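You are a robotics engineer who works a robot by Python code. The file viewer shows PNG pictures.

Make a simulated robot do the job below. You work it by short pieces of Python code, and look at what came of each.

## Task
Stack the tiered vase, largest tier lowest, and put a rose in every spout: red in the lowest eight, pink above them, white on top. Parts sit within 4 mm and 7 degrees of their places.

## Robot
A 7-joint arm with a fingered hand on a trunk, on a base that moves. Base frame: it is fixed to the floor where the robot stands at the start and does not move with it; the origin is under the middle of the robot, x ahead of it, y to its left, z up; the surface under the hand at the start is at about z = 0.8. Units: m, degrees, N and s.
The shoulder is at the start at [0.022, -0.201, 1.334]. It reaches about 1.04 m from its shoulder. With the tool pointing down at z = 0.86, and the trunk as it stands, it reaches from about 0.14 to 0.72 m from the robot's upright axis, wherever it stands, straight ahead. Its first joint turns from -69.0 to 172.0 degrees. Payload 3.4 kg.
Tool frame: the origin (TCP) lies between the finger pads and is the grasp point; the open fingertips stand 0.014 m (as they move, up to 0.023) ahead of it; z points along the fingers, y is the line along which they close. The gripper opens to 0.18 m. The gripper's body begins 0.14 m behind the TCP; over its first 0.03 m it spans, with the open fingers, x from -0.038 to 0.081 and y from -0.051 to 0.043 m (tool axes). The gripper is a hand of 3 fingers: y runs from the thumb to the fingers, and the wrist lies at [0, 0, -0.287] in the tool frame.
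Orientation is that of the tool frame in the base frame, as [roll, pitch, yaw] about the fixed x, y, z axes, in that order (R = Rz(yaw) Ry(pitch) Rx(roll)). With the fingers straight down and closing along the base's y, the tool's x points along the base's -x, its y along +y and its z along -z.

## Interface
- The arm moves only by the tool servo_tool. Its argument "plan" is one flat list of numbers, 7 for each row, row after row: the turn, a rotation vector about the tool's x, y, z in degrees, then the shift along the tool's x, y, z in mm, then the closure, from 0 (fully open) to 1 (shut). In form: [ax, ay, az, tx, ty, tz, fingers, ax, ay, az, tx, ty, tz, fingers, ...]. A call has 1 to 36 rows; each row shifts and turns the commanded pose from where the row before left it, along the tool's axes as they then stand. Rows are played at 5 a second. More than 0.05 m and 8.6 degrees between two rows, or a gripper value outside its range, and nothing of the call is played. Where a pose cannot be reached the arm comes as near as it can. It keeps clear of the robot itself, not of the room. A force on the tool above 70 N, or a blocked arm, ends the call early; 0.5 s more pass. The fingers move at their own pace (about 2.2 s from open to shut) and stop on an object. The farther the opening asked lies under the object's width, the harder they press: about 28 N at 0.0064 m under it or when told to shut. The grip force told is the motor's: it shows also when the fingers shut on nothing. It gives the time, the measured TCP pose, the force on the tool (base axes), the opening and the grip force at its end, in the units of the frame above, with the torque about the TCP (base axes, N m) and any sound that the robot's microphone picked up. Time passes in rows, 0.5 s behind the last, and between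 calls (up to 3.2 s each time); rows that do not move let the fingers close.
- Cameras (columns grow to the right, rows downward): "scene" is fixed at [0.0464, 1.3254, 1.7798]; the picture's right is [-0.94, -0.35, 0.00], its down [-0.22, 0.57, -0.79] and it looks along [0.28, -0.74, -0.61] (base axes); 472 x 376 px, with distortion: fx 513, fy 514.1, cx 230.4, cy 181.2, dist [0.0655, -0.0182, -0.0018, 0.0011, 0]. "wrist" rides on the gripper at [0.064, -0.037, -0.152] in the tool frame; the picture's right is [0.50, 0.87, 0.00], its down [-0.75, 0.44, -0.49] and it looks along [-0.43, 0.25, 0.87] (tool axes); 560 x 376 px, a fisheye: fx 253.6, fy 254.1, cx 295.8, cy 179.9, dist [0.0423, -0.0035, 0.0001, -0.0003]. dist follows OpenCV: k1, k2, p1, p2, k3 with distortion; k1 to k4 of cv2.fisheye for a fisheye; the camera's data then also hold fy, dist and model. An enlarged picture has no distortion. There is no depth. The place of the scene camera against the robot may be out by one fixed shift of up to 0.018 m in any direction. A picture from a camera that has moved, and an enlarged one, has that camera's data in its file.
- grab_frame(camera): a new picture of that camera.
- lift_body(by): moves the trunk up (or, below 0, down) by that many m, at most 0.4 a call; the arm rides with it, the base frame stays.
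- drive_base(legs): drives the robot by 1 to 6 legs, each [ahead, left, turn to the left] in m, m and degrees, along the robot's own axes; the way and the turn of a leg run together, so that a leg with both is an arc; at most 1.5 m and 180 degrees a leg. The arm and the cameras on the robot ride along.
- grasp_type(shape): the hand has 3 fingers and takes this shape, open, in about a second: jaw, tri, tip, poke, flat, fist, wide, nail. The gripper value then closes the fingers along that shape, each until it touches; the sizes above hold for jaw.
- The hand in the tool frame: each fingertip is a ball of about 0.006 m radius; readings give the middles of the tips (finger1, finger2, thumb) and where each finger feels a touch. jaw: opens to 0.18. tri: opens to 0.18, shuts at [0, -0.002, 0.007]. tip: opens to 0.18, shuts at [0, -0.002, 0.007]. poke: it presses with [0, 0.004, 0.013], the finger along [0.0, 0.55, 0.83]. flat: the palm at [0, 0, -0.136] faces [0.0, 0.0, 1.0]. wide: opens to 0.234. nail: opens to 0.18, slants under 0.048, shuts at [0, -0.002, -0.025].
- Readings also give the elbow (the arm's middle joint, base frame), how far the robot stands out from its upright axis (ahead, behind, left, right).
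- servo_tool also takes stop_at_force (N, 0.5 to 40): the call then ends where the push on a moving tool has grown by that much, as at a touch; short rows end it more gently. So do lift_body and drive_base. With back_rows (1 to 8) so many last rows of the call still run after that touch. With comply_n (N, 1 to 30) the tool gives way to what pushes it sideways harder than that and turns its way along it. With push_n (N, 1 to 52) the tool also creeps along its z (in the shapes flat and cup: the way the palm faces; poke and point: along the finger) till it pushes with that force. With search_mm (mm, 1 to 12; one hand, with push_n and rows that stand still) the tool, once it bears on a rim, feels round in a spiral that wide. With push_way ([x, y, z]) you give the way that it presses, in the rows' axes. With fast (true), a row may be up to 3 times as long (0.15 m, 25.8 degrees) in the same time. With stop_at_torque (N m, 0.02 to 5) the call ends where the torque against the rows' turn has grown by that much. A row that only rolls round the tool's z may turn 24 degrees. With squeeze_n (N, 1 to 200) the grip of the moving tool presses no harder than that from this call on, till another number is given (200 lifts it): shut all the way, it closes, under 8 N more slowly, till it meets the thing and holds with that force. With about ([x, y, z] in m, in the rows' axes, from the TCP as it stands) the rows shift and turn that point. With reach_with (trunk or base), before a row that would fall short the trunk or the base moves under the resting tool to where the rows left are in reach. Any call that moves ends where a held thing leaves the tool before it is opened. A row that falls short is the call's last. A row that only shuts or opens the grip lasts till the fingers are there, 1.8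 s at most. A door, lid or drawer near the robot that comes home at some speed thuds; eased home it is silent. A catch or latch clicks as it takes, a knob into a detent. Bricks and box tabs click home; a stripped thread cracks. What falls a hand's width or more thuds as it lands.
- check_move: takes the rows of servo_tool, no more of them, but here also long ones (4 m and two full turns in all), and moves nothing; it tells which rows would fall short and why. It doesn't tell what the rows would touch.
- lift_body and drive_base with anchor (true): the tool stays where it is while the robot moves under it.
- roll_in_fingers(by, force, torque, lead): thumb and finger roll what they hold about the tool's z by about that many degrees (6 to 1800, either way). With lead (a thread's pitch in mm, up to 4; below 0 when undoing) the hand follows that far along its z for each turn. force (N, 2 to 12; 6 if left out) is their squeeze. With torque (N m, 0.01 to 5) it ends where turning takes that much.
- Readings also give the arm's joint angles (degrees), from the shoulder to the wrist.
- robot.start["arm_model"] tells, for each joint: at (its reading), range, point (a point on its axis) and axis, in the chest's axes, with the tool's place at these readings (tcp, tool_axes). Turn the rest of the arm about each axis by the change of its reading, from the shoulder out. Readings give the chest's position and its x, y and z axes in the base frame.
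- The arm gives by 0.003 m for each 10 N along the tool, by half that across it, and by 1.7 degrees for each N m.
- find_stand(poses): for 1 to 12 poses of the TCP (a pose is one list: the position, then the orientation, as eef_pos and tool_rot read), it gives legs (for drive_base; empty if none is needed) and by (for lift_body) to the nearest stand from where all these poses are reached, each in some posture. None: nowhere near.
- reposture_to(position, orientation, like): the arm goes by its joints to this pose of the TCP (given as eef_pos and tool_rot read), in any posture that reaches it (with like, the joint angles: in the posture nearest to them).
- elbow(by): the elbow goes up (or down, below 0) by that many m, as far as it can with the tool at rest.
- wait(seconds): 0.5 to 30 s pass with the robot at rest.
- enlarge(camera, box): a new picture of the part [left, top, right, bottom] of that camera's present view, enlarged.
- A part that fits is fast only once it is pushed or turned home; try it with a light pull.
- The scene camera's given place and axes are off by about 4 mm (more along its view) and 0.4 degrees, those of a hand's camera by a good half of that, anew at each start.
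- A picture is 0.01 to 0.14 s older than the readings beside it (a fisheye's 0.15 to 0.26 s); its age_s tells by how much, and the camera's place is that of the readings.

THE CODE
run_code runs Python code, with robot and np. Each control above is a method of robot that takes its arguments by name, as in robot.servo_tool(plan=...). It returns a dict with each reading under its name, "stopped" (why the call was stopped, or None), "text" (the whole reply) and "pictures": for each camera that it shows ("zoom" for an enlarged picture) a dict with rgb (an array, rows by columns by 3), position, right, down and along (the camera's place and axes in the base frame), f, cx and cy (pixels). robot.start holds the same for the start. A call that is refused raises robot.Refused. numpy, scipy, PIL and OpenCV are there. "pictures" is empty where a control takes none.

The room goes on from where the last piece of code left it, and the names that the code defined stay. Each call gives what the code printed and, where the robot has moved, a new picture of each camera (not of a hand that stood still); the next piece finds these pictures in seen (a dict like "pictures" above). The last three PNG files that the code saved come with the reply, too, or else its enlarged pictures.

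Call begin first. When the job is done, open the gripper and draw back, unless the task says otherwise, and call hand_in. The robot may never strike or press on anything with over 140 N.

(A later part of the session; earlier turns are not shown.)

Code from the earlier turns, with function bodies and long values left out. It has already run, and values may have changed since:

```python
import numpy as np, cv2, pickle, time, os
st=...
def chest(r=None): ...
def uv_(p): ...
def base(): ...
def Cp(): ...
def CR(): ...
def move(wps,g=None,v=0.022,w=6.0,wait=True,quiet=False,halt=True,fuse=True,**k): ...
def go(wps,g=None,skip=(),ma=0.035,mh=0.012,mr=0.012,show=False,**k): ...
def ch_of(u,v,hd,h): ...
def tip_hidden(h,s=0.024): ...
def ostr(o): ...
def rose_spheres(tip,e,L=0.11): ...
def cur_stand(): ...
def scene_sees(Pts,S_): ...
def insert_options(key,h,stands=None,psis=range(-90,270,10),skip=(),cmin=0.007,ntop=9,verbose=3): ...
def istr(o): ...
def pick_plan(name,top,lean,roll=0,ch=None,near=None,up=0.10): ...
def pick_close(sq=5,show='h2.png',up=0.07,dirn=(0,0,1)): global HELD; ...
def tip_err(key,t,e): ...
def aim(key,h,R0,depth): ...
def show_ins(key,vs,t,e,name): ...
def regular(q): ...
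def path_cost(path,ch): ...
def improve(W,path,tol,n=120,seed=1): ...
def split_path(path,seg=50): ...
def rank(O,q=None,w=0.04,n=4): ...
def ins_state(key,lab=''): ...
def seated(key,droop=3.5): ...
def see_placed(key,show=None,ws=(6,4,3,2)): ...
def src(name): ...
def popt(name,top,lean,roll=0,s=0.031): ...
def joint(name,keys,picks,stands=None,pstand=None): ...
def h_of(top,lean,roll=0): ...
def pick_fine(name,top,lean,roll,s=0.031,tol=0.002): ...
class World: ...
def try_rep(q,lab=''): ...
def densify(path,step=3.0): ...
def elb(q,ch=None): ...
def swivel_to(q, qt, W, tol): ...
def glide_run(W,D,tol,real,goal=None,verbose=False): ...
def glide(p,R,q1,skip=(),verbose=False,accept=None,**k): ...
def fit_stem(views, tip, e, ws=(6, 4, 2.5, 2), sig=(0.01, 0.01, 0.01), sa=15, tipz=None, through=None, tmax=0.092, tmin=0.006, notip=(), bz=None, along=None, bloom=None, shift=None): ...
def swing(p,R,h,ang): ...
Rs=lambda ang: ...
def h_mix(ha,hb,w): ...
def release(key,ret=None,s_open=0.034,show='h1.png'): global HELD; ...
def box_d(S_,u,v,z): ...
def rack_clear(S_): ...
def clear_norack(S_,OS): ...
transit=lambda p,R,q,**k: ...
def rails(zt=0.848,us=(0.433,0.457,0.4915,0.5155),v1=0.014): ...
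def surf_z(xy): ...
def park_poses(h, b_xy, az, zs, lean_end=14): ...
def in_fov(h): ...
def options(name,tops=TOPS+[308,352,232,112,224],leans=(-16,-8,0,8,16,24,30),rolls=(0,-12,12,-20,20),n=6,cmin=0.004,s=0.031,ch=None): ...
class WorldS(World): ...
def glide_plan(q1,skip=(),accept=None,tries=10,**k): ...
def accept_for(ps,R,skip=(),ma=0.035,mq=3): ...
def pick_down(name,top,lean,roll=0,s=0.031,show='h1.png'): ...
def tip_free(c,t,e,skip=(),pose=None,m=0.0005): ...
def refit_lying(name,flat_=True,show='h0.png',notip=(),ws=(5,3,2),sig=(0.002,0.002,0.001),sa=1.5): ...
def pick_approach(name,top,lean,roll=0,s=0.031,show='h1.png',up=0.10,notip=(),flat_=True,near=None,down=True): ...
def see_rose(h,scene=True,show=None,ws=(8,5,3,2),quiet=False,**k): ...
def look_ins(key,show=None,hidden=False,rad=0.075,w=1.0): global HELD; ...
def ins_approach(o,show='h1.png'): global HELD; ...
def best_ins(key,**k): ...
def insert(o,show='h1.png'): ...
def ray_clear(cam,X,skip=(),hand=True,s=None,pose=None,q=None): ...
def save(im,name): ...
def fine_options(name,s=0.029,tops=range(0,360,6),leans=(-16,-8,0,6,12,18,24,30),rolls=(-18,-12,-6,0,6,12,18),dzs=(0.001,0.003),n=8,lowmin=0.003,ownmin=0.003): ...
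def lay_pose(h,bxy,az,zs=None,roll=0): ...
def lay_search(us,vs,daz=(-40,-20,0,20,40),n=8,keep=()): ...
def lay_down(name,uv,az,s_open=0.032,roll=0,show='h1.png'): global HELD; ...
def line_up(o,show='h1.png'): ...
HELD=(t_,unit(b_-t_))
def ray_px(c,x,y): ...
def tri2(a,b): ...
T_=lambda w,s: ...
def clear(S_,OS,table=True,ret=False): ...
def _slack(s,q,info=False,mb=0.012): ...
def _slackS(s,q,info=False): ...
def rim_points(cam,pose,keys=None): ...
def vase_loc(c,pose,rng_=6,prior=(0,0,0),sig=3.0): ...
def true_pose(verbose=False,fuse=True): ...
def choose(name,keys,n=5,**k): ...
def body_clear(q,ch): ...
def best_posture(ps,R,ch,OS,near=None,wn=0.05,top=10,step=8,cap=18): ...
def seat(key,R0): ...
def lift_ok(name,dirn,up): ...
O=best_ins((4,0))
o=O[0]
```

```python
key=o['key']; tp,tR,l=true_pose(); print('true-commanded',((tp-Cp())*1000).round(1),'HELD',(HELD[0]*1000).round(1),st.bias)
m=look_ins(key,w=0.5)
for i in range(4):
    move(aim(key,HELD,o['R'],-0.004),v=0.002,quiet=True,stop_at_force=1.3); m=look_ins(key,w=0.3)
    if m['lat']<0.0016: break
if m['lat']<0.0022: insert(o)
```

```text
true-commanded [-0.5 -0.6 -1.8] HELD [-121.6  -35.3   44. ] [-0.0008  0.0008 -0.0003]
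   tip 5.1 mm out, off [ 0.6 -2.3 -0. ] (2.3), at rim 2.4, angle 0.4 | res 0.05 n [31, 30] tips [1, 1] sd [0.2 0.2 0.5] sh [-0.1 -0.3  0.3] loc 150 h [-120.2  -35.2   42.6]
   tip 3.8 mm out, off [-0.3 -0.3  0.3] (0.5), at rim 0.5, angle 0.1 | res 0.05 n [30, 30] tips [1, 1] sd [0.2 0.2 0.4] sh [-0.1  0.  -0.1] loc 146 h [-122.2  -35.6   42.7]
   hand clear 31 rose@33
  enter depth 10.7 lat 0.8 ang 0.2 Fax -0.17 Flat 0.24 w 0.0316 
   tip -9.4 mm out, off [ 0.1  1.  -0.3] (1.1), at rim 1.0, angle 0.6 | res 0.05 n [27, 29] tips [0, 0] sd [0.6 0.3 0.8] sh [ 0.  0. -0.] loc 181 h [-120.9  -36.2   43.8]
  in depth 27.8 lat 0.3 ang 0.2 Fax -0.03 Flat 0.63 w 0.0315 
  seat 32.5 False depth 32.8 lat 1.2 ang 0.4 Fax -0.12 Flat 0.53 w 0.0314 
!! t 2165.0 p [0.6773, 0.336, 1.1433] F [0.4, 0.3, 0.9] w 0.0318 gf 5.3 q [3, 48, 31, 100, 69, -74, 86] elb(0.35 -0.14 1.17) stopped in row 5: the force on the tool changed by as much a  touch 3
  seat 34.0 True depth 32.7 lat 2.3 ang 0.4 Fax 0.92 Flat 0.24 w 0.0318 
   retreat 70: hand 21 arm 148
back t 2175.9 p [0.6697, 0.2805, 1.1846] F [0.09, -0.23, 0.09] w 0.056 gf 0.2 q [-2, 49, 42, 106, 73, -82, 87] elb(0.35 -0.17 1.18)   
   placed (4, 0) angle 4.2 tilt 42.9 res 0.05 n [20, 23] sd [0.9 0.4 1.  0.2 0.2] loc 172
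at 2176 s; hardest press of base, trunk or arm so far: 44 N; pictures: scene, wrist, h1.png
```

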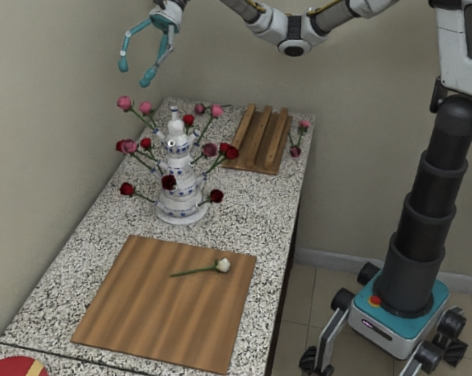

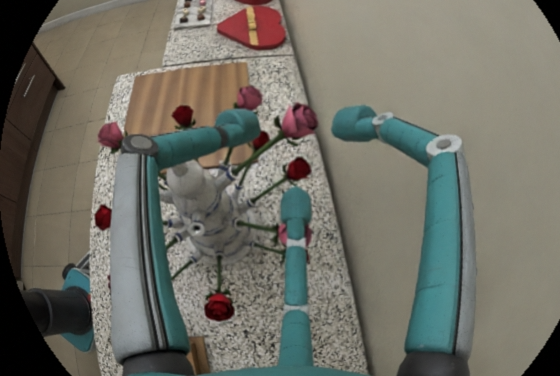

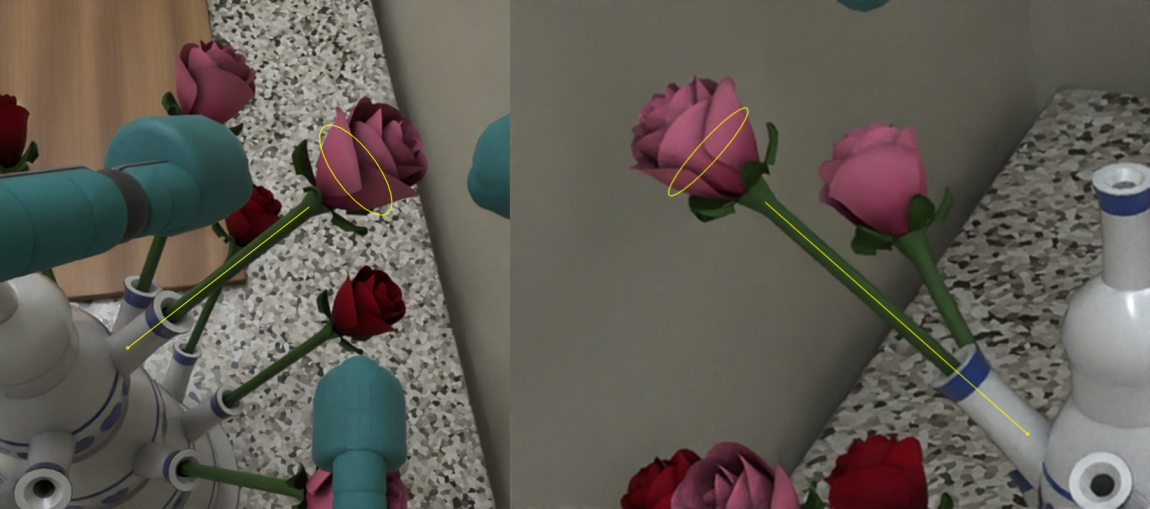

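```python
pick_approach('P3',14,8,0,show='h0.png')
```

```text
plan 0: 2 legs 24 steps worst -5 []
glide(25s) t 2189.8 p [0.7345, -0.183, 0.9237] F [0.0, -0.1, 0.21] w 0.049 gf 0.0 q [-8, 56, 42, 53, 40, -99, 43] elb(0.37 -0.20 1.22)   
   refit: bloom shift [-0.2 -0.4 -0. ] no tip in () {'res': 0.05, 'n': [29, 15], 'tips': [1, 1], 'sd': array([0.2, 0.4, 0.4, 0.2, 0.2]), 'wid': 5.3, 'sh': array([ 0., -0.,  0.])} loc 180
   clear 40 sidewall low 7 own 10
err [-0.1  0.4  0.8] [ 0.1  0.  -0.1] t 2198.0 p [0.7246, -0.1936, 0.8251] F [0.3, 0.26, 0.26] w 0.049 gf 0.0 q [0, 55, 32, 36, 41, -84, 38] elb(0.38 -0.17 1.21)   
   off by [-0.7 -0.2  0.1] loc 89
at 2198 s; hardest press of base, trunk or arm so far: 44 N; pictures: scene, wrist, h0.png
```

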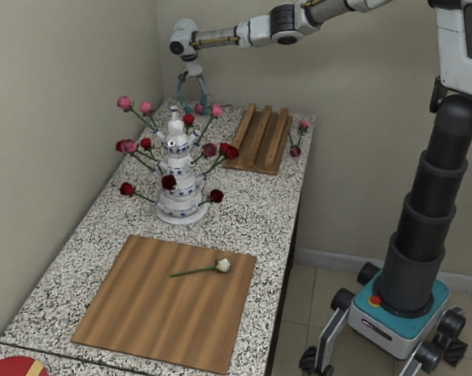

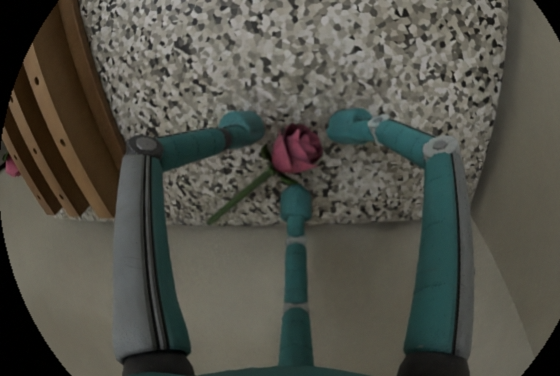

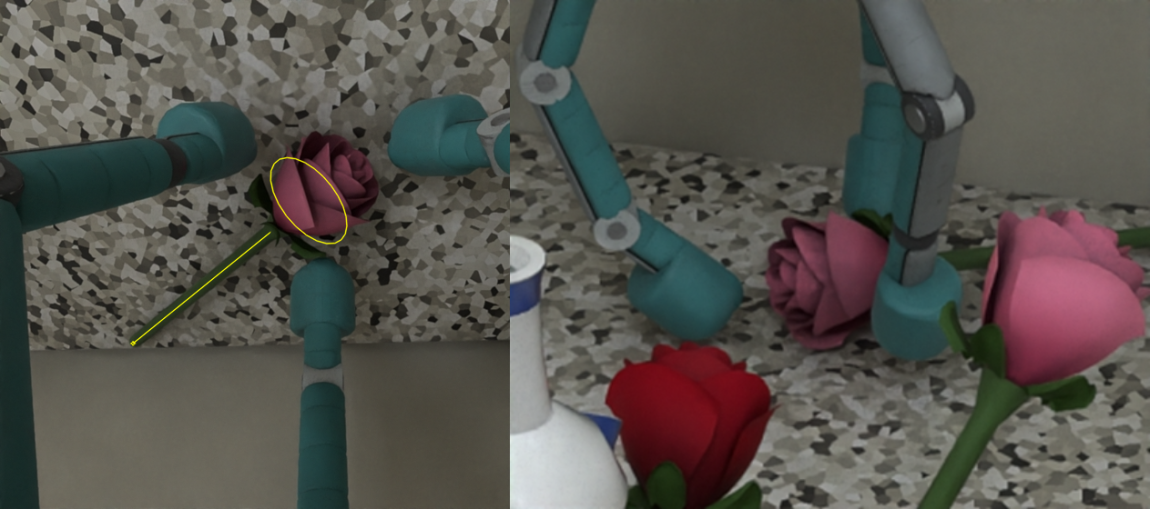

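```python
def line_up(o,show='h1.png'):
    key=o['key']
    go(aim(key,HELD,o['R'],-0.014),v=0.01,mh=0.005,mr=0.001,ma=0.03,quiet=True,stop_at_force=1.5)
    m=look_ins(key,w=0.6)
    for i in range(5):
        move(aim(key,HELD,o['R'],-0.005),v=0.004,quiet=True,stop_at_force=1.5); m=look_ins(key,show,w=0.4)
        if m['lat']<0.0017: break
    return m
lift_ok('P3',-CR()[:,2],0.09)
pick_close(dirn=-CR()[:,2],up=0.09,show=None)
O=best_ins((4,1)); o=O[0]
m=ins_approach(o)
```

```text
lift: rose clear 30 sidewall
closed t 2201.5 p [0.7241, -0.1936, 0.8253] F [0.48, 0.09, 0.16] w 0.0335 gf 5.3 q [-1, 55, 32, 37, 41, -84, 38] elb(0.37 -0.17 1.21)   touch 3
lifted t 2209.3 p [0.7323, -0.1864, 0.9152] F [0.5, 0.01, -0.11] w 0.0344 gf 4.6 q [-8, 56, 43, 53, 39, -98, 43] elb(0.36 -0.20 1.21)   touch 3
   rose in hand: tip [-123.6  -32.6   38.7] bloom [-0.4  0.6  7.2] res 0.05 n [32, 32] tips [1, 1] sd [0.4 0.6 0.6] sh [-0.5 -0.1 -0.1] loc 156
    40 (4, 1) stand None psi 80 score 43: hand 47 vase, posture 23 arm 147, scene 14, q [32, 48, -4, 109, 60, -92, 65]
    40 (4, 1) stand None psi 70 score 43: hand 41 vase, posture 22 arm 135, scene 10, q [29, 45, -5, 115, 46, -93, 72]
    40 (4, 1) stand None psi 90 score 43: hand 54 rose@30, posture 27 arm 180, scene 17, q [39, 56, -12, 100, 77, -88, 59]
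     plan 0: 3 legs 42 steps worst 1 []
glide(56s) t 2235.2 p [0.5234, 0.4721, 1.2033] F [0.13, -0.06, -0.15] w 0.0336 gf 4.6 q [32, 51, -5, 110, 62, -91, 67] elb(0.42 -0.04 1.22)   touch 3
   rose in hand: tip [-124.8  -32.3   35.4] bloom [-0.8  0.3  5.9] res 0.06 n [29, 18] tips [1, 1] sd [0.3 0.3 0.7] sh [-0.4 -0.2  0. ] loc 172
   tip 12.7 mm out, off [-2.1 -0.2 -0.3] (2.1), at rim 2.3, angle 0.7 | res 0.05 n [32, 23] tips [1, 1] sd [0.2 0.2 0.6] sh [ 0.   0.1 -0.2] loc 186 h [-124.3  -34.5   37.6]
   tip 3.6 mm out, off [-0.1  1.  -0.8] (1.3), at rim 1.4, angle 1.0 | res 0.08 n [31, 21] tips [1, 1] sd [0.2 0.3 0.6] sh [-0.2 -0.  -0.1] loc 179 h [-124.1  -33.4   38.4]
at 2241 s; hardest press of base, trunk or arm so far: 44 N; pictures: scene, wrist, h1.png
```

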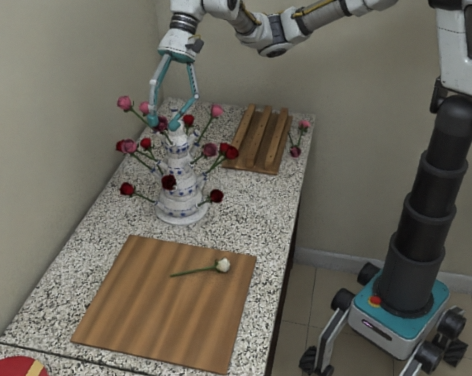

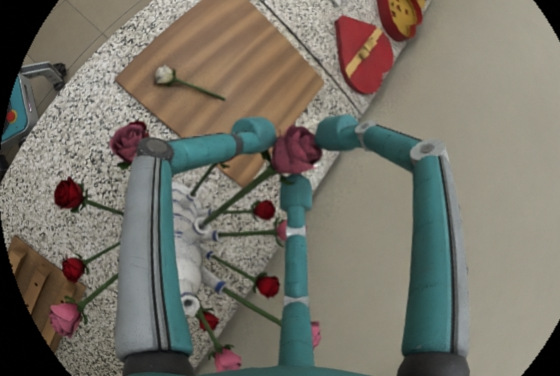

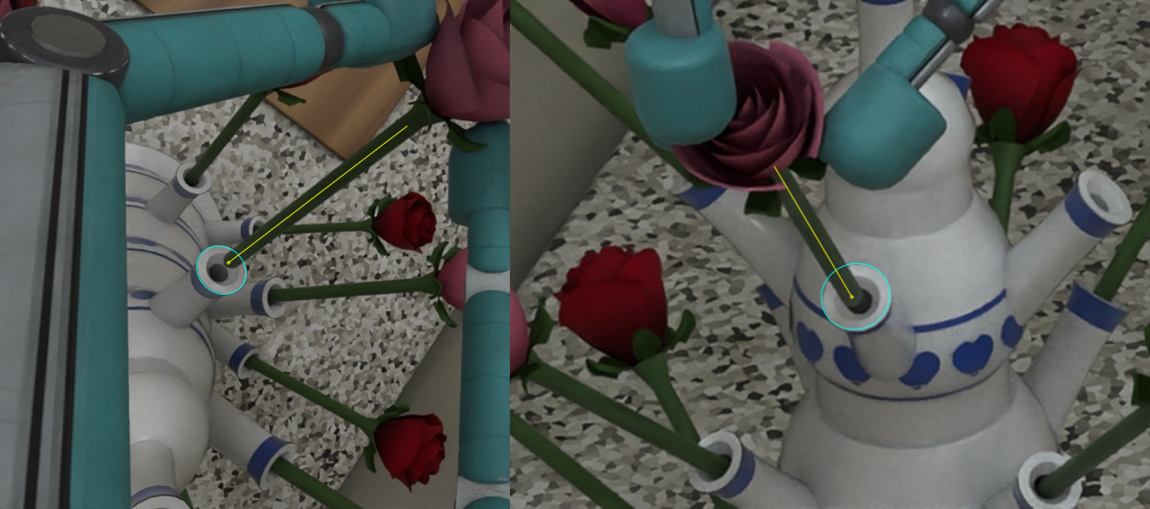

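```python
insert(o)
C7=choose('P7',[(4,2),(4,3)],n=6); C8=choose('P8',[(4,2),(4,3)],n=6)
```

```text
hand clear 48 vase
  enter depth 12.7 lat 0.7 ang 0.1 Fax -0.24 Flat 0.32 w 0.0337 
   tip -12.8 mm out, off [-0.7 -0.9  0.6] (1.3), at rim 1.2, angle 0.6 | res 0.05 n [27, 19] tips [0, 0] sd [0.3 0.7 0.8] sh [-0. -0.  0.] loc 191 h [-124.3  -34.5   36.3]
  in depth 26.6 lat 1.3 ang 0.3 Fax -0.40 Flat 0.35 w 0.0337 
  seat 32.5 False depth 32.3 lat 0.6 ang 0.3 Fax 0.73 Flat 0.23 w 0.0342 
!! t 2253.5 p [0.5335, 0.4249, 1.1452] F [-0.2, 0.3, 0.4] w 0.0345 gf 4.8 q [15, 52, 6, 114, 62, -84, 62] elb(0.39 -0.10 1.20) stopped in row 5: the force on the tool changed by as much a  touch 3
  seat 34.0 True depth 31.5 lat 0.3 ang 0.3 Fax 0.32 Flat 0.33 w 0.0345 
   retreat 70: hand 47 arm 160
back t 2263.8 p [0.5325, 0.382, 1.199] F [0.05, -0.03, 0.58] w 0.0575 gf 0.1 q [12, 56, 15, 119, 69, -90, 64] elb(0.39 -0.13 1.21)   
   placed (4, 1) angle 2.4 tilt 41.4 res 0.05 n [23, 9] sd [0.4 1.  1.1 0.7 0.8] loc 174
66 P7 top 232 lean 16 roll 0: 12 rack (low 4 own 3 vis 3) posture 11 [-43, 111, -17, 134, -123, 53, 55] 
      -> (4, 2) stand None psi 0 score 43: hand 31 rose@32, posture 20 arm 151, scene 35, q [-7, 127, -59, 124, -99, -57, 5]
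63 P7 top 352 lean 16 roll 0: 12 rack (low 4 own 3 vis 7) posture 11 [-43, 111, -17, 134, -123, 53, -65] 
      -> (4, 3) stand None psi 130 score 39: hand 41 rose@32, posture 25 arm 165, scene 2, q [-8, 119, -7, 116, -112, 81, 71]
63 P7 top 352 lean 16 roll 0: 12 rack (low 4 own 3 vis 7) posture 11 [-43, 111, -17, 134, -123, 53, -65] 
      -> (4, 2) stand None psi -70 score 42: hand 41 rose@32, posture 19 arm 86, scene 36, q [-35, -4, 12, 127, -122, -25, -153]
63 P7 top 2 lean 24 roll -12: 15 rack (low 3 own 8 vis 9) posture 9 [49, 80, -102, 140, -139, 92, -65] 
      -> (4, 3) stand None psi 140 score 39: hand 30 rose@32, posture 23 arm 105, scene 2, q [13, 119, -26, 123, -118, 70, 55]
71 P8 top 288 lean 8 roll 0: 14 rack (low 7 own 9 vis 9) posture 11 [-47, -4, 74, 132, 54, -104, -95] 
      -> (4, 2) stand None psi 50 score 43: hand 31 rose@32, posture 27 arm 80, scene 37, q [-23, 67, 44, 116, 118, -87, 78]
70 P8 top 278 lean 8 roll 0: 10 rack (low 7 own 13 vis 5) posture 11 [-47, -4, 74, 132, 54, -104, -85] 
      -> (4, 2) stand None psi 40 score 43: hand 27 rose@32, posture 22 arm 98, scene 37, q [-15, 51, 47, 122, 109, -93, 94]
70 P8 top 288 lean 0 roll 0: 12 rack (low 11 own 8 vis 8) posture 11 [-49, -3, 65, 138, 43, -104, -87] 
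      -> (4, 2) stand None psi 50 score 43: hand 27 rose@32, posture 23 arm 96, scene 36, q [-16, 65, 38, 109, 123, -92, 73]
68 P8 top 30 lean 8 roll 12: 15 rack (low 7 own 15 vis 4) posture 5 [-49, -18, 74, 139, 50, -89, 155] 
      -> (4, 2) stand None psi 30 score 43: hand 32 rose@32, posture 21 arm 115, scene 37, q [-12, 39, 51, 127, 103, -94, -13]
at 2264 s; hardest press of base, trunk or arm so far: 44 N; pictures: scene, wrist, h1.png
```

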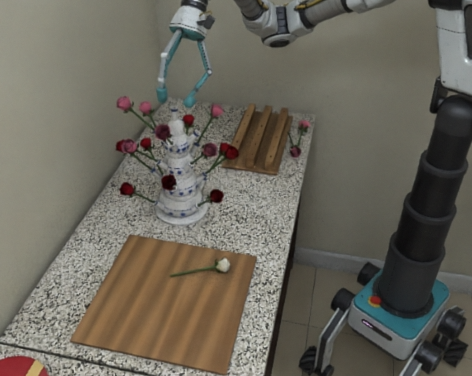

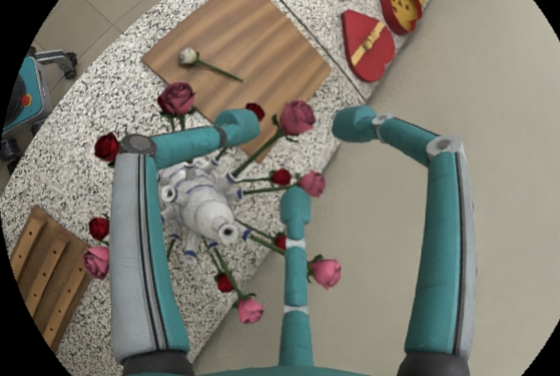

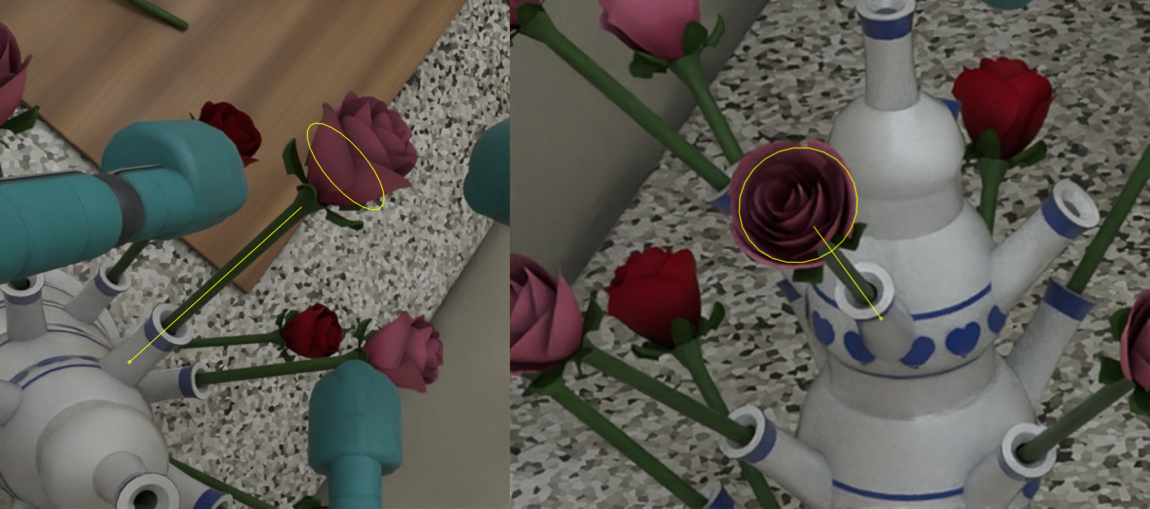

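```python
u0,v0=uv_(base()); print(u0,v0,base()[2],chest()[0])
for dv in (0,0.15):
    ch=ch_of(u0,v0+dv,base()[2],chest()[0][2]); print('dv',dv)
    for n in ('P7','P8'): options(n,n=4,ch=ch)
```

```text
-0.10354486516106458 0.05642252120188315 66.7 [-0.1028  0.0415  1.4134]
dv 0
   P7 29 top 2 lean 24 roll -12: 15 rack (low 3 own 8 vis 9) fov 216 | posture 9 arm 176 q [65, 79, -121, 140, -139, 89, -62]
   P7 27 top 352 lean 16 roll 0: 12 rack (low 4 own 3 vis 7) fov 238 | posture 10 arm 92 q [-43, 111, -18, 134, -124, 52, -64]
   P7 27 top 232 lean 16 roll 0: 12 rack (low 4 own 3 vis 3) fov 125 | posture 10 arm 101 q [-35, 106, -23, 134, -124, 56, 51]
   P7 25 top 2 lean 16 roll 0: 8 rack (low 3 own 6 vis 10) fov 231 | posture 10 arm 92 q [-43, 111, -18, 134, -124, 52, -74]
   P8 31 top 288 lean 8 roll 0: 14 rack (low 7 own 9 vis 9) fov 231 | posture 6 arm 38 q [-52, -3, 71, 132, 57, -99, -93]
   P8 30 top 278 lean 8 roll 12: 16 rack (low 7 own 13 vis 5) fov 216 | posture 6 arm 101 q [-48, -17, 75, 138, 50, -90, -95]
   P8 30 top 288 lean 8 roll 12: 19 rack (low 6 own 9 vis 9) fov 229 | posture 6 arm 101 q [-48, -17, 75, 138, 50, -90, -105]
   P8 30 top 22 lean 8 roll 12: 13 rack (low 6 own 12 vis 6) fov 220 | posture 5 arm 101 q [-42, -18, 79, 137, 48, -95, 158]
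dv 0.15
   P7 30 top 2 lean 16 roll -12: 13 rack (low 5 own 7 vis 10) fov 230 | posture 9 arm 244 q [-40, 106, -79, 140, -29, -60, 160]
   P7 29 top 12 lean 24 roll -20: 15 rack (low 3 own 12 vis 9) fov 207 | posture 6 arm 226 q [-38, 91, -77, 143, -19, -85, 139]
   P7 27 top 12 lean 16 roll -12: 8 rack (low 5 own 10 vis 10) fov 220 | posture 9 arm 244 q [-40, 106, -79, 140, -29, -60, 150]
   P7 27 top 112 lean 16 roll 0: 12 rack (low 4 own 3 vis 24) fov 26 | posture 12 arm 232 q [-44, 118, -70, 137, -21, -36, 51]
   P8 31 top 288 lean 8 roll 0: 14 rack (low 7 own 9 vis 9) fov 231 | posture 11 arm 75 q [-19, 101, -118, 111, 88, 52, -56]
   P8 30 top 278 lean 8 roll 12: 16 rack (low 7 own 13 vis 5) fov 216 | posture 10 arm 99 q [-56, -9, 84, 116, 65, -85, -109]
   P8 30 top 288 lean 8 roll 12: 19 rack (low 6 own 9 vis 9) fov 229 | posture 10 arm 99 q [-56, -9, 84, 116, 65, -85, -119]
   P8 30 top 22 lean 8 roll 12: 13 rack (low 6 own 12 vis 6) fov 220 | posture 15 arm 97 q [-43, -8, 96, 115, 57, -98, 141]
at 2264 s; hardest press of base, trunk or arm so far: 44 N; pictures: none, as the robot has not moved
```

```python
for pk in [(2,20,-8),(4,18,-12),(356,18,-4),(8,22,-14),(116,18,-4),(236,20,-6)]:
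    x=popt('P7',*pk,s=0.030); b=pick_plan('P7',*pk,up=0.07)
    print(ostr(x),'fov %.0f'%in_fov(x['h']),None if b is None else ('posture %.0f arm %.0f'%(b[1],b[4]*1000),b[2].round(0)))
    if b is not None:
        for key in [(4,3)]:
            O=insert_options(key,x['h'],skip=('P7',),verbose=0,ntop=12); rank(O,q=b[2],n=1)
```

```text
top 2 lean 20 roll -8: 13 rack (low 4 own 7 vis 9) fov 223 ('posture 13 arm 97', array([ -16.,   87.,  -38.,  136., -140.,   80.,  -76.]))
    35 (4, 3) stand None psi 200 score 39: hand 35 rose@32, posture 24 arm 136, scene 2, q [-13, 123, -72, 124, -57, -82, -59]
top 4 lean 18 roll -12: 13 rack (low 5 own 8 vis 11) fov 225 ('posture -7 arm 123', array([-41., -11.,  15., 142., -20., -96.,  19.]))
    36 (4, 3) stand None psi 220 score 39: hand 46 rose@23, posture 21 arm 129, scene 2, q [-23, 8, 64, 128, 89, -44, 66]
top 356 lean 18 roll -4: 14 rack (low 4 own 5 vis 8) fov 232 ('posture 10 arm 100', array([ -17.,   92.,  -37.,  134., -133.,   71.,  -74.]))
    36 (4, 3) stand None psi 90 score 39: hand 43 vase, posture 20 arm 145, scene 2, q [-32, 123, 7, 78, -75, 93, 53]
top 8 lean 22 roll -14: 13 rack (low 4 own 10 vis 11) fov 214 ('posture 3 arm 121', array([-41., -12.,  10., 139., -28., -94.,  19.]))
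    36 (4, 3) stand None psi 220 score 39: hand 48 rose@23, posture 20 arm 164, scene 2, q [-17, 8, 68, 129, 84, -56, 65]
top 116 lean 18 roll -4: 15 rack (low 4 own 5 vis 24) fov 21 ('posture 5 arm 111', array([ -35.,   -2.,   16.,  140.,  -11., -110.,  -91.]))
    36 (4, 3) stand None psi 220 score 39: hand 49 rose@32, posture 20 arm 128, scene 2, q [-23, 8, 64, 129, 89, -44, -45]
top 236 lean 20 roll -6: 14 rack (low 4 own 5 vis 2) fov 132 ('posture 14 arm 71', array([ -39.,   86.,  -13.,  135., -137.,   79.,   45.]))
    35 (4, 3) stand None psi 220 score 39: hand 49 rose@23, posture 24 arm 126, scene 2, q [-17, 115, -71, 107, -74, -91, 69]
at 2264 s; hardest press of base, trunk or arm so far: 44 N; pictures: none, as the robot has not moved
```

```python
pick_approach('P7',2,20,-8,s=0.030,up=0.07,flat_=False,show='h1.png')
```

```text
plan 0: 1 legs 50 steps worst 11 []
glide(33s) t 2285.5 p [0.303, -0.0326, 0.8918] F [0.19, -0.17, 0.15] w 0.0472 gf 0.0 q [-1, 87, -54, 137, -139, 80, -75] elb(0.42 -0.21 1.37)   
   refit: bloom shift [-0.7 -0.9  0.1] no tip in () {'res': 0.06, 'n': [29, 26], 'tips': [1, 1], 'sd': array([0.6, 0.9, 0.8, 0.2, 0.3]), 'wid': 4.9, 'sh': array([-0.7, -0.1, -0. ])} loc 141
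   clear 13 rack low 4 own 7
err [ 0.8  0.9 -1.2] [0.  0.  0.3] t 2292.8 p [0.3224, -0.0511, 0.8269] F [0.41, 0.08, 0.2] w 0.0472 gf 0.0 q [-4, 83, -57, 127, -146, 73, -76] elb(0.41 -0.21 1.34)   
   off by [-0.1 -0.4  1.9] loc 28
at 2298 s; hardest press of base, trunk or arm so far: 44 N; pictures: scene, wrist, h0.png, h1.png
```

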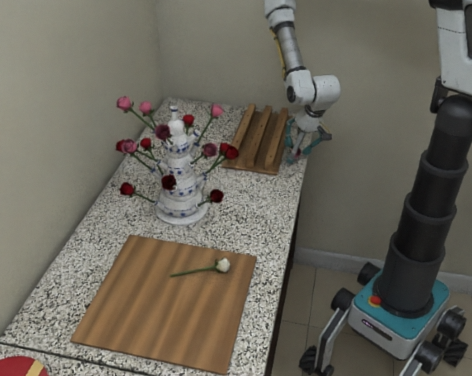

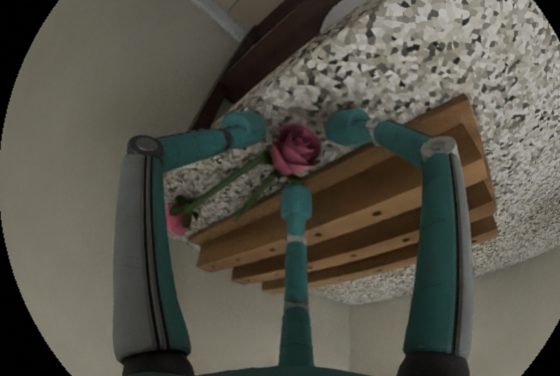

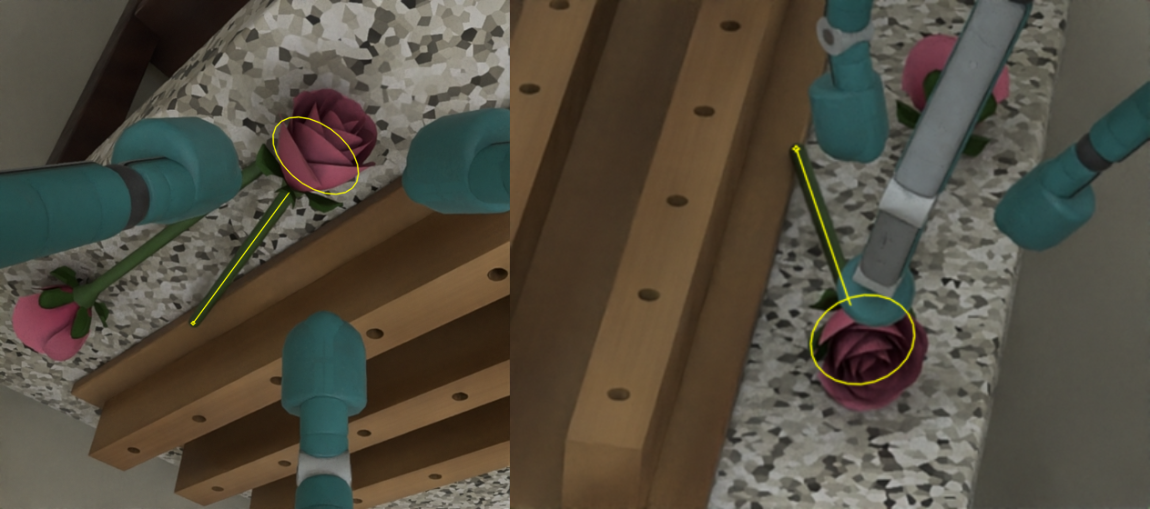

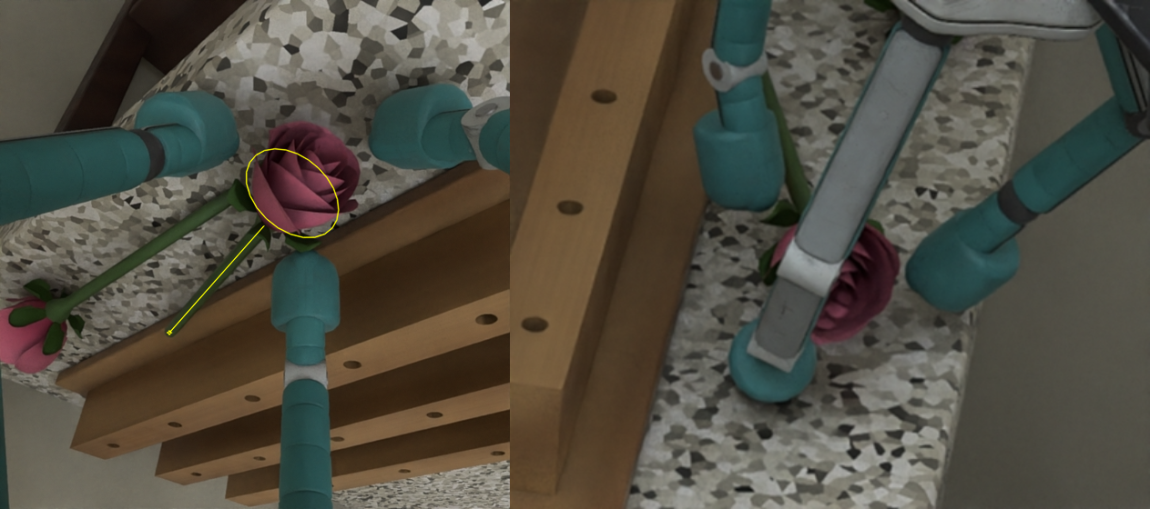

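```python
lift_ok('P7',-CR()[:,2],0.065)
pick_close(dirn=-CR()[:,2],up=0.065,show=None)
O=best_ins((4,3)); o=O[0]
m=ins_approach(o)
```

```text
lift: rose clear 16 rack
closed t 2300.6 p [0.3218, -0.0497, 0.8259] F [0.19, 0.09, -0.19] w 0.0352 gf 5.9 q [-4, 83, -57, 127, -146, 74, -77] elb(0.41 -0.21 1.34)   touch 3
lifted t 2306.5 p [0.3033, -0.031, 0.8856] F [0.39, 0.11, -0.43] w 0.0349 gf 5.3 q [-1, 86, -54, 136, -141, 80, -75] elb(0.42 -0.21 1.36)   touch 3
   rose in hand: tip [-119.7   -8.2   57.7] bloom [ 1.1 -0.7  6.3] res 0.05 n [31, 5] tips [1, 0] sd [0.8 1.  0.7] sh [-8.6 -0.3  0.2] loc 125
    37 (4, 3) stand None psi 130 score 39: hand 34 rose@32, posture 26 arm 124, scene 2, q [2, 109, -8, 117, -116, 89, 53]
    36 (4, 3) stand None psi 120 score 39: hand 39 rose@32, posture 25 arm 166, scene 2, q [-10, 117, -3, 108, -102, 84, 54]
    36 (4, 3) stand None psi 110 score 39: hand 44 rose@32, posture 23 arm 193, scene 2, q [-17, 120, 1, 98, -92, 85, 52]
     plan 0: 2 legs 23 steps worst 4 []
glide(33s) t 2317.8 p [0.5955, 0.1514, 1.2018] F [-0.05, 0.18, -0.54] w 0.0354 gf 5.1 q [6, 108, -11, 118, -116, 90, 53] elb(0.41 -0.20 1.53)   touch 3
   rose in hand: tip [-121.   -11.5   57.4] bloom [-0.  -1.1  6.8] res 0.04 n [30, 32] tips [1, 1] sd [0.2 0.2 0.6] sh [ 0.3  0.2 -0.1] loc 253
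   tip 13.1 mm out, off [ 0.2 -0.7 -0.6] (1.0), at rim 1.0, angle 0.4 | res 0.05 n [31, 28] tips [1, 1] sd [0.2 0.2 0.5] sh [0.2 0.1 0. ] loc 250 h [-121.4   -9.8   57.3]
   tip 6.6 mm out, off [0.3 0.2 0.1] (0.4), at rim 0.4, angle 0.1 | res 0.05 n [31, 30] tips [1, 0] sd [0.2 0.3 1. ] sh [0.2 0.1 0. ] loc 258 h [-121.5  -10.1   57.1]
at 2323 s; hardest press of base, trunk or arm so far: 44 N; pictures: scene, wrist, h1.png
```

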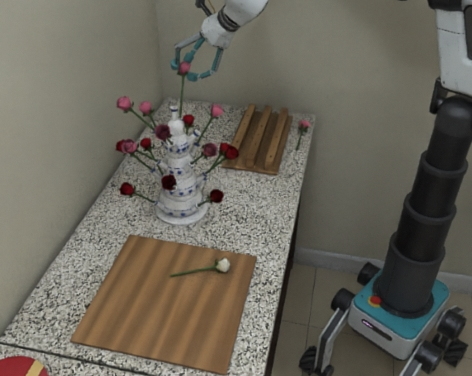

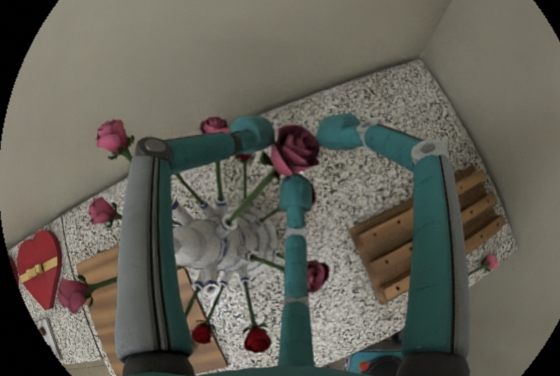

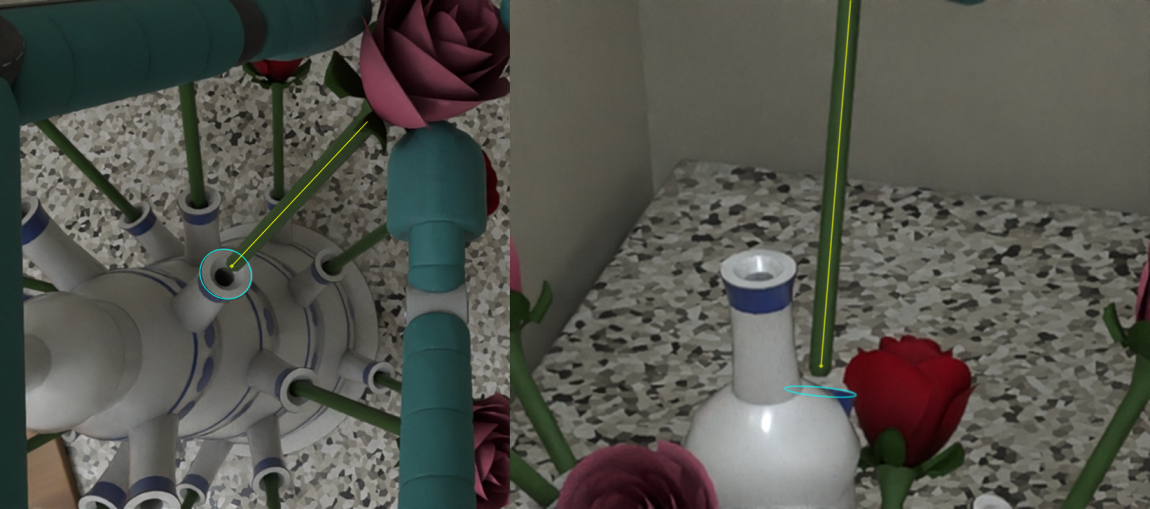

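```python
insert(o)
for pk in [(288,8,0),(288,0,0),(288,0,6),(284,-8,0),(12,0,6),(12,8,6),(12,-8,6),(288,-8,6)]:
    x=popt('P8',*pk,s=0.030); b=pick_plan('P8',*pk,up=0.075)
    print(ostr(x),'fov %.0f'%in_fov(x['h']),None if b is None else ('posture %.0f arm %.0f'%(b[1],b[4]*1000),b[2].round(0)))
```

```text
hand clear 42 rose@32
  enter depth 12.8 lat 0.4 ang 0.1 Fax 0.04 Flat 0.65 w 0.0349 
   tip -13.1 mm out, off [ 0.3 -0.9 -0.8] (1.3), at rim 1.2, angle 0.5 | res 0.05 n [27, 29] tips [0, 0] sd [0.9 1.3 1.3] sh [0.1 0.  0. ] loc 269 h [-121.3   -8.7   57.7]
  in depth 27.3 lat 1.0 ang 0.4 Fax 0.43 Flat 0.16 w 0.0346 
!! t 2333.7 p [0.5857, 0.1966, 1.145] F [0.8, 0.4, 0.3] w 0.0342 gf 5.0 q [-29, 111, 15, 114, -117, 88, 61] elb(0.44 -0.13 1.52) stopped in row 9: the force on the tool changed by as much a  touch 3
  seat 32.5 True depth 30.4 lat 2.0 ang 0.4 Fax -0.35 Flat 0.38 w 0.0353 
   retreat 70: hand 34 arm 192
back t 2344.0 p [0.5401, 0.2087, 1.1992] F [-0.12, -0.26, 0.26] w 0.0579 gf 0.1 q [-25, 115, 19, 118, -110, 93, 64] elb(0.43 -0.11 1.56)   
   placed (4, 3) angle 3.7 tilt 42.7 res 0.05 n [21, 23] sd [0.5 1.  1.1 0.4 0.7] loc 261
Traceback (most recent call last):
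  File "code221", line 3, in <module>
    x=popt('P8',*pk,s=0.030); b=pick_plan('P8',*pk,up=0.075)
  File "code112", line 2, in popt
    L=pick_options(name,tops=[top],leans=(lean,),rolls=(roll,),s=s)
  File "code92", line 9, in pick_options
    p,R=pick_pose(name,top,lean,roll); c,low,own=pick_clear(name,p,R,OS,s)
                                                 ~~~~~~~~~~^^^^^^^^^^^^^^^
  File "code180", line 14, in clear
    O,names=OS; dd=np.sqrt(np.maximum(0,(c*c).sum(1)[:,None]+(O[:,:3]**2).sum(1)[None]-2*c@O[:,:3].T))-r[:,None]-O[None,:,3]; k=dd.argmin(1); D['obj']=dd[np.arange(len(c)),k]
                                                                                                                                ~~~~~~~~~^^^
ValueError: attempt to get argmin of an empty sequence
at 2344 s; hardest press of base, trunk or arm so far: 44 N; pictures: scene, wrist, h1.png
```

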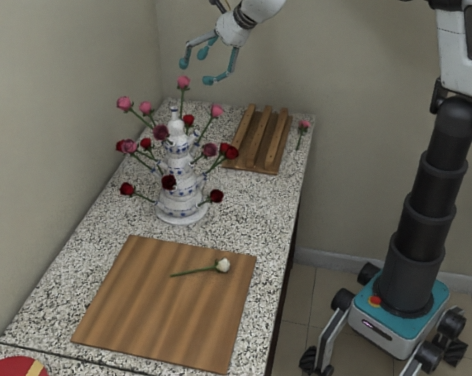

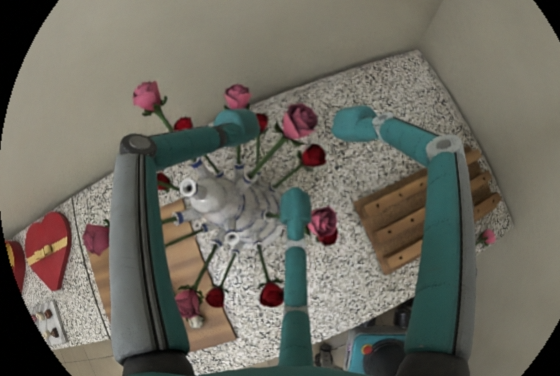

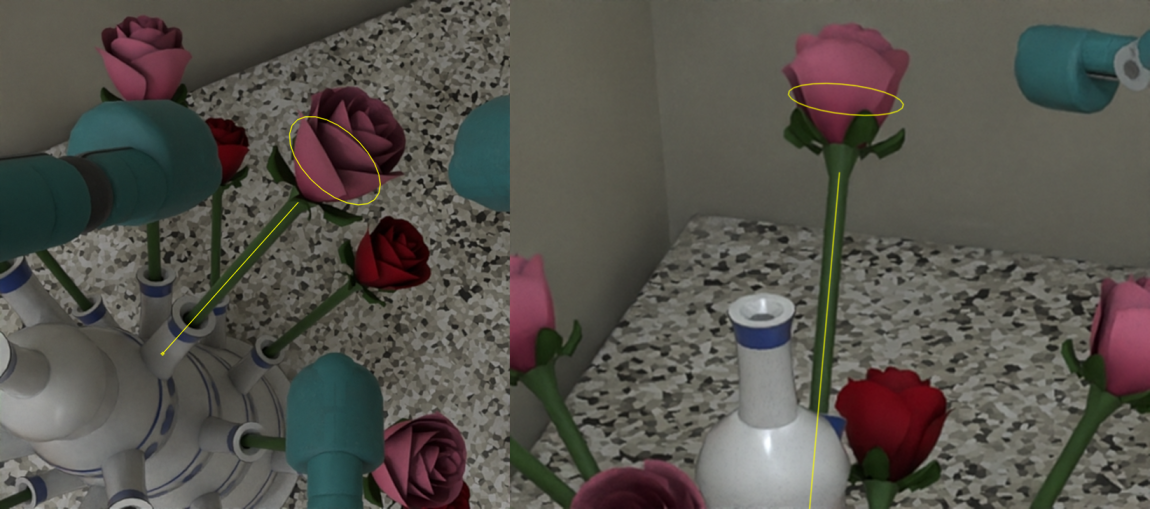

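```python
_clear1=clear
def clear(S_,OS,table=True,ret=False):
    if len(OS[0])==0: OS=(np.array([[9,9,9,0.001]]),['none'])
    return _clear1(S_,OS,table,ret)
for pk in [(288,8,0),(288,0,0),(288,0,6),(284,-8,0),(12,0,6),(12,8,6),(12,-8,6),(288,-8,6)]:
    x=popt('P8',*pk,s=0.030); b=pick_plan('P8',*pk,up=0.075)
    print(ostr(x),'fov %.0f'%in_fov(x['h']),None if b is None else ('posture %.0f arm %.0f'%(b[1],b[4]*1000),b[2].round(0)))
```

```text
top 288 lean 8 roll 0: 15 rack (low 7 own 9 vis 9) fov 231 ('posture 6 arm 36', array([-50.,  -4.,  69., 131.,  53., -98., -93.]))
top 288 lean 0 roll 0: 12 rack (low 11 own 8 vis 8) fov 244 ('posture 8 arm 41', array([-57., 116., -68., 117., -77., -37., 130.]))
top 288 lean 0 roll 6: 14 rack (low 8 own 8 vis 8) fov 243 ('posture 11 arm 49', array([-53.,  -9.,  60., 138.,  38., -91., -89.]))
top 284 lean -8 roll 0: 9 rack (low 8 own 9 vis 4) fov 252 ('posture 18 arm 65', array([-41., 116., -75., 123., -55., -24., 110.]))
top 12 lean 0 roll 6: 8 rack (low 9 own 7 vis 8) fov 245 ('posture 4 arm 32', array([-57., 112., -70., 121., -64., -46.,  31.]))
top 12 lean 8 roll 6: 9 rack (low 6 own 8 vis 10) fov 231 ('posture -15 arm -5', array([-64., 109., -69., 114., -76., -55.,  41.]))
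top 12 lean -8 roll 6: 7 rack (low 6 own 7 vis 6) fov 258 ('posture 19 arm 65', array([-45., 113., -75., 128., -45., -38.,  11.]))
top 288 lean -8 roll 6: 12 rack (low 7 own 7 vis 5) fov 257 ('posture 19 arm 65', array([-45., 113., -75., 128., -45., -38.,  95.]))
at 2344 s; hardest press of base, trunk or arm so far: 44 N; pictures: none, as the robot has not moved
```

```python
x=popt('P8',288,-7,5,s=0.030); O=insert_options((4,2),x['h'],skip=('P8',),verbose=2,ntop=14); assert O and O[0]['score']>35
pick_approach('P8',288,-7,5,s=0.030,up=0.075,show='h1.png')
```

```text
(4, 2) stand None psi -20 score 43: hand 33 rose@32, posture 20 arm 87, scene 36, q [-25, 5, 43, 114, -60, 56, -144]
    (4, 2) stand None psi -30 score 39: hand 33 rose@22, posture 15 arm 106, scene 34, q [-32, 3, 46, 134, 122, -41, 47]
     plan 0: 2 legs 38 steps worst 1 []
  replan t 2366.8 p [0.3238, -0.0738, 0.8866] F [0.4, -0.4, 0.4] w 0.0469 gf 0.1 q [16, 110, -88, 128, -135, 22, 170] elb(0.38 -0.24 1.51)   
     plan 3: 2 legs 49 steps worst -9 ['stuck [23, 114, -106, 129, -124, 11, 165]', 'stuck [22, 117, -84, 130, -120, 0, 166]', 'stuck [14, 113, -97, 123, -131, 20, 168]']
glide(74s) t 2393.0 p [0.3259, -0.2092, 0.8988] F [0.0, 0.0, -0.16] w 0.0469 gf 0.1 q [-37, 112, -82, 128, -46, -36, 93] elb(0.43 -0.15 1.50)   
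   refit: bloom shift [-0.4  3.4  0. ] no tip in () {'res': 0.05, 'n': [29, 29], 'tips': [1, 1], 'sd': array([0.1, 0.3, 0.3, 0.1, 0.2]), 'wid': 5.6, 'sh': array([-0.2, -0.1,  0. ])} loc 86
   clear 12 rack low 8 own 7
err [ 0.3  0.4 -1.5] [0.1 0.3 0.1] t 2400.0 p [0.335, -0.214, 0.8275] F [0.26, 0.3, -0.19] w 0.0469 gf 0.1 q [-38, 101, -76, 119, -37, -33, 84] elb(0.43 -0.19 1.44)   
   off by [-0.9 -1.2  0.7] loc 31
at 2402 s; hardest press of base, trunk or arm so far: 44 N; pictures: scene, wrist, h0.png, h1.png
```

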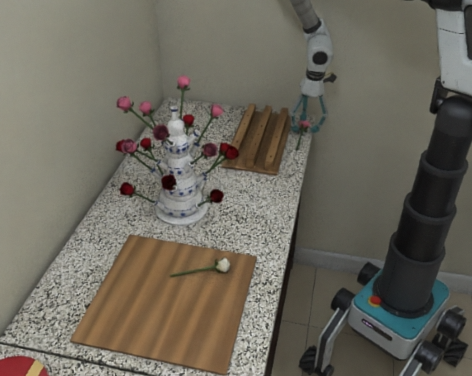

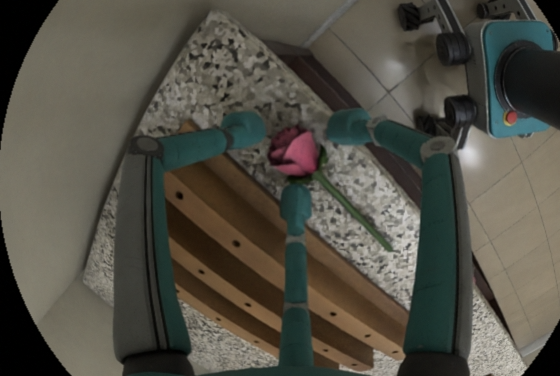

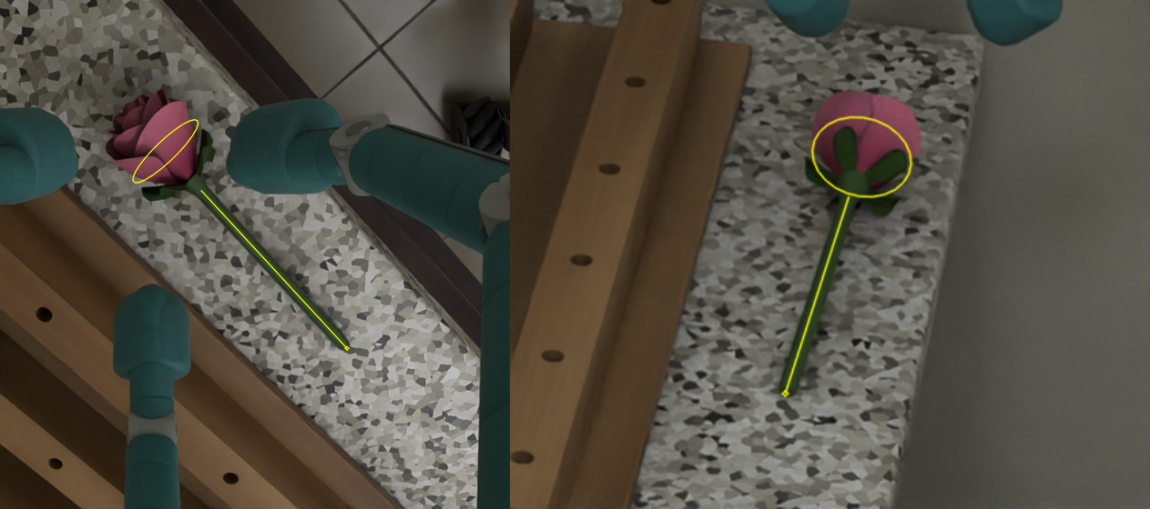

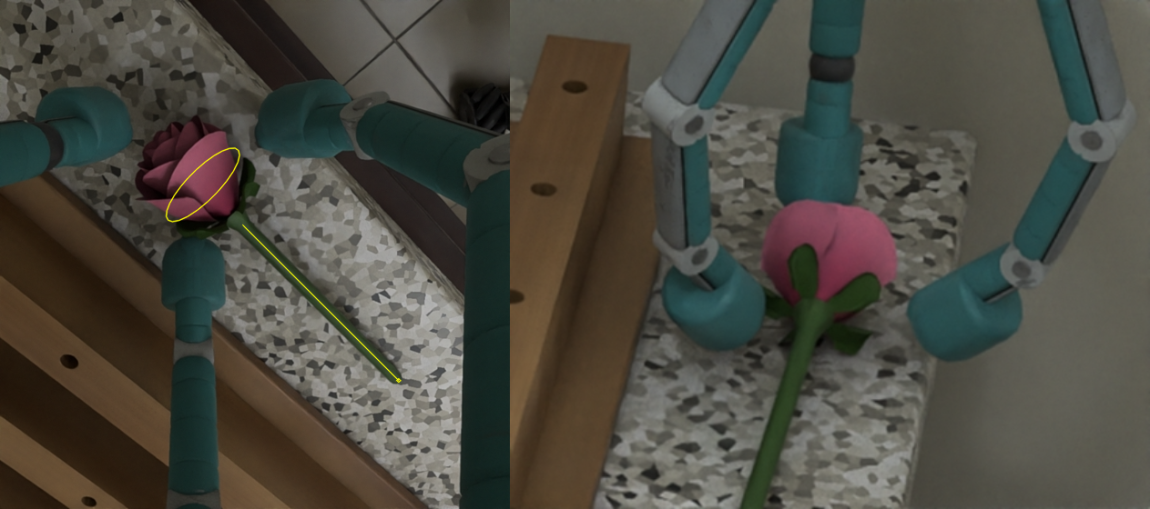

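```python
lift_ok('P8',-CR()[:,2],0.075)
pick_close(dirn=-CR()[:,2],up=0.075,show=None)
O=best_ins((4,2)); o=O[0]
m=ins_approach(o)
```

```text
lift: rose clear 39 rack
closed t 2405.8 p [0.333, -0.2155, 0.8261] F [0.03, 0.15, 0.48] w 0.0334 gf 5.3 q [-38, 100, -76, 119, -37, -34, 84] elb(0.43 -0.20 1.44)   touch 3
lifted t 2412.1 p [0.3273, -0.2066, 0.9014] F [-0.2, -0.04, 0.15] w 0.0341 gf 5.3 q [-37, 112, -82, 128, -46, -36, 93] elb(0.44 -0.15 1.50)   touch 3
   rose in hand: tip [-37.5 127.3   6.6] bloom [-0.3  1.2  6.8] res 0.05 n [32, 31] tips [1, 1] sd [0.2 0.4 0.4] sh [-0.2 -0.  -0.1] loc 63
    38 (4, 2) stand None psi -20 score 41: hand 34 rose@32, posture 17 arm 131, scene 38, q [-42, 111, -36, 113, -94, -92, -60]
    32 (4, 2) stand None psi -30 score 39: hand 34 rose@22, posture 14 arm 103, scene 36, q [-33, 3, 46, 135, 121, -41, 48]
    31 (4, 2) stand None psi 80 score 38: hand 35 backwall, posture 13 arm 65, scene 27, q [119, 72, -125, 83, 149, -99, 51]
     plan 0: 2 legs 27 steps worst 4 []
glide(33s) t 2426.5 p [0.399, 0.2659, 1.1983] F [0.35, 0.4, 0.04] w 0.0339 gf 4.4 q [-32, 107, -42, 113, -98, -88, -60] elb(0.44 -0.16 1.48)   touch 3
   rose in hand: tip [-35.1 127.3   8.8] bloom [1.1 0.9 7.3] res 0.05 n [28, 26] tips [1, 1] sd [0.4 0.8 0.5] sh [-0.  -0.2  0.3] loc 0
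   tip 15.4 mm out, off [0.5 0.  0.4] (0.7), at rim 0.8, angle 0.6 | res 0.05 n [33, 23] tips [1, 1] sd [0.2 0.4 0.3] sh [-0.2  0.  -0.2] loc 999 h [-36.2 127.3   8.8]
   tip 6.4 mm out, off [0.  1.3 0.3] (1.3), at rim 1.3, angle 0.6 | res 0.05 n [31, 23] tips [1, 1] sd [0.2 0.5 0.3] sh [-0.6  0.  -0.3] loc 999 h [-35.8 128.    7.3]
at 2433 s; hardest press of base, trunk or arm so far: 44 N; pictures: scene, wrist, h1.png
```

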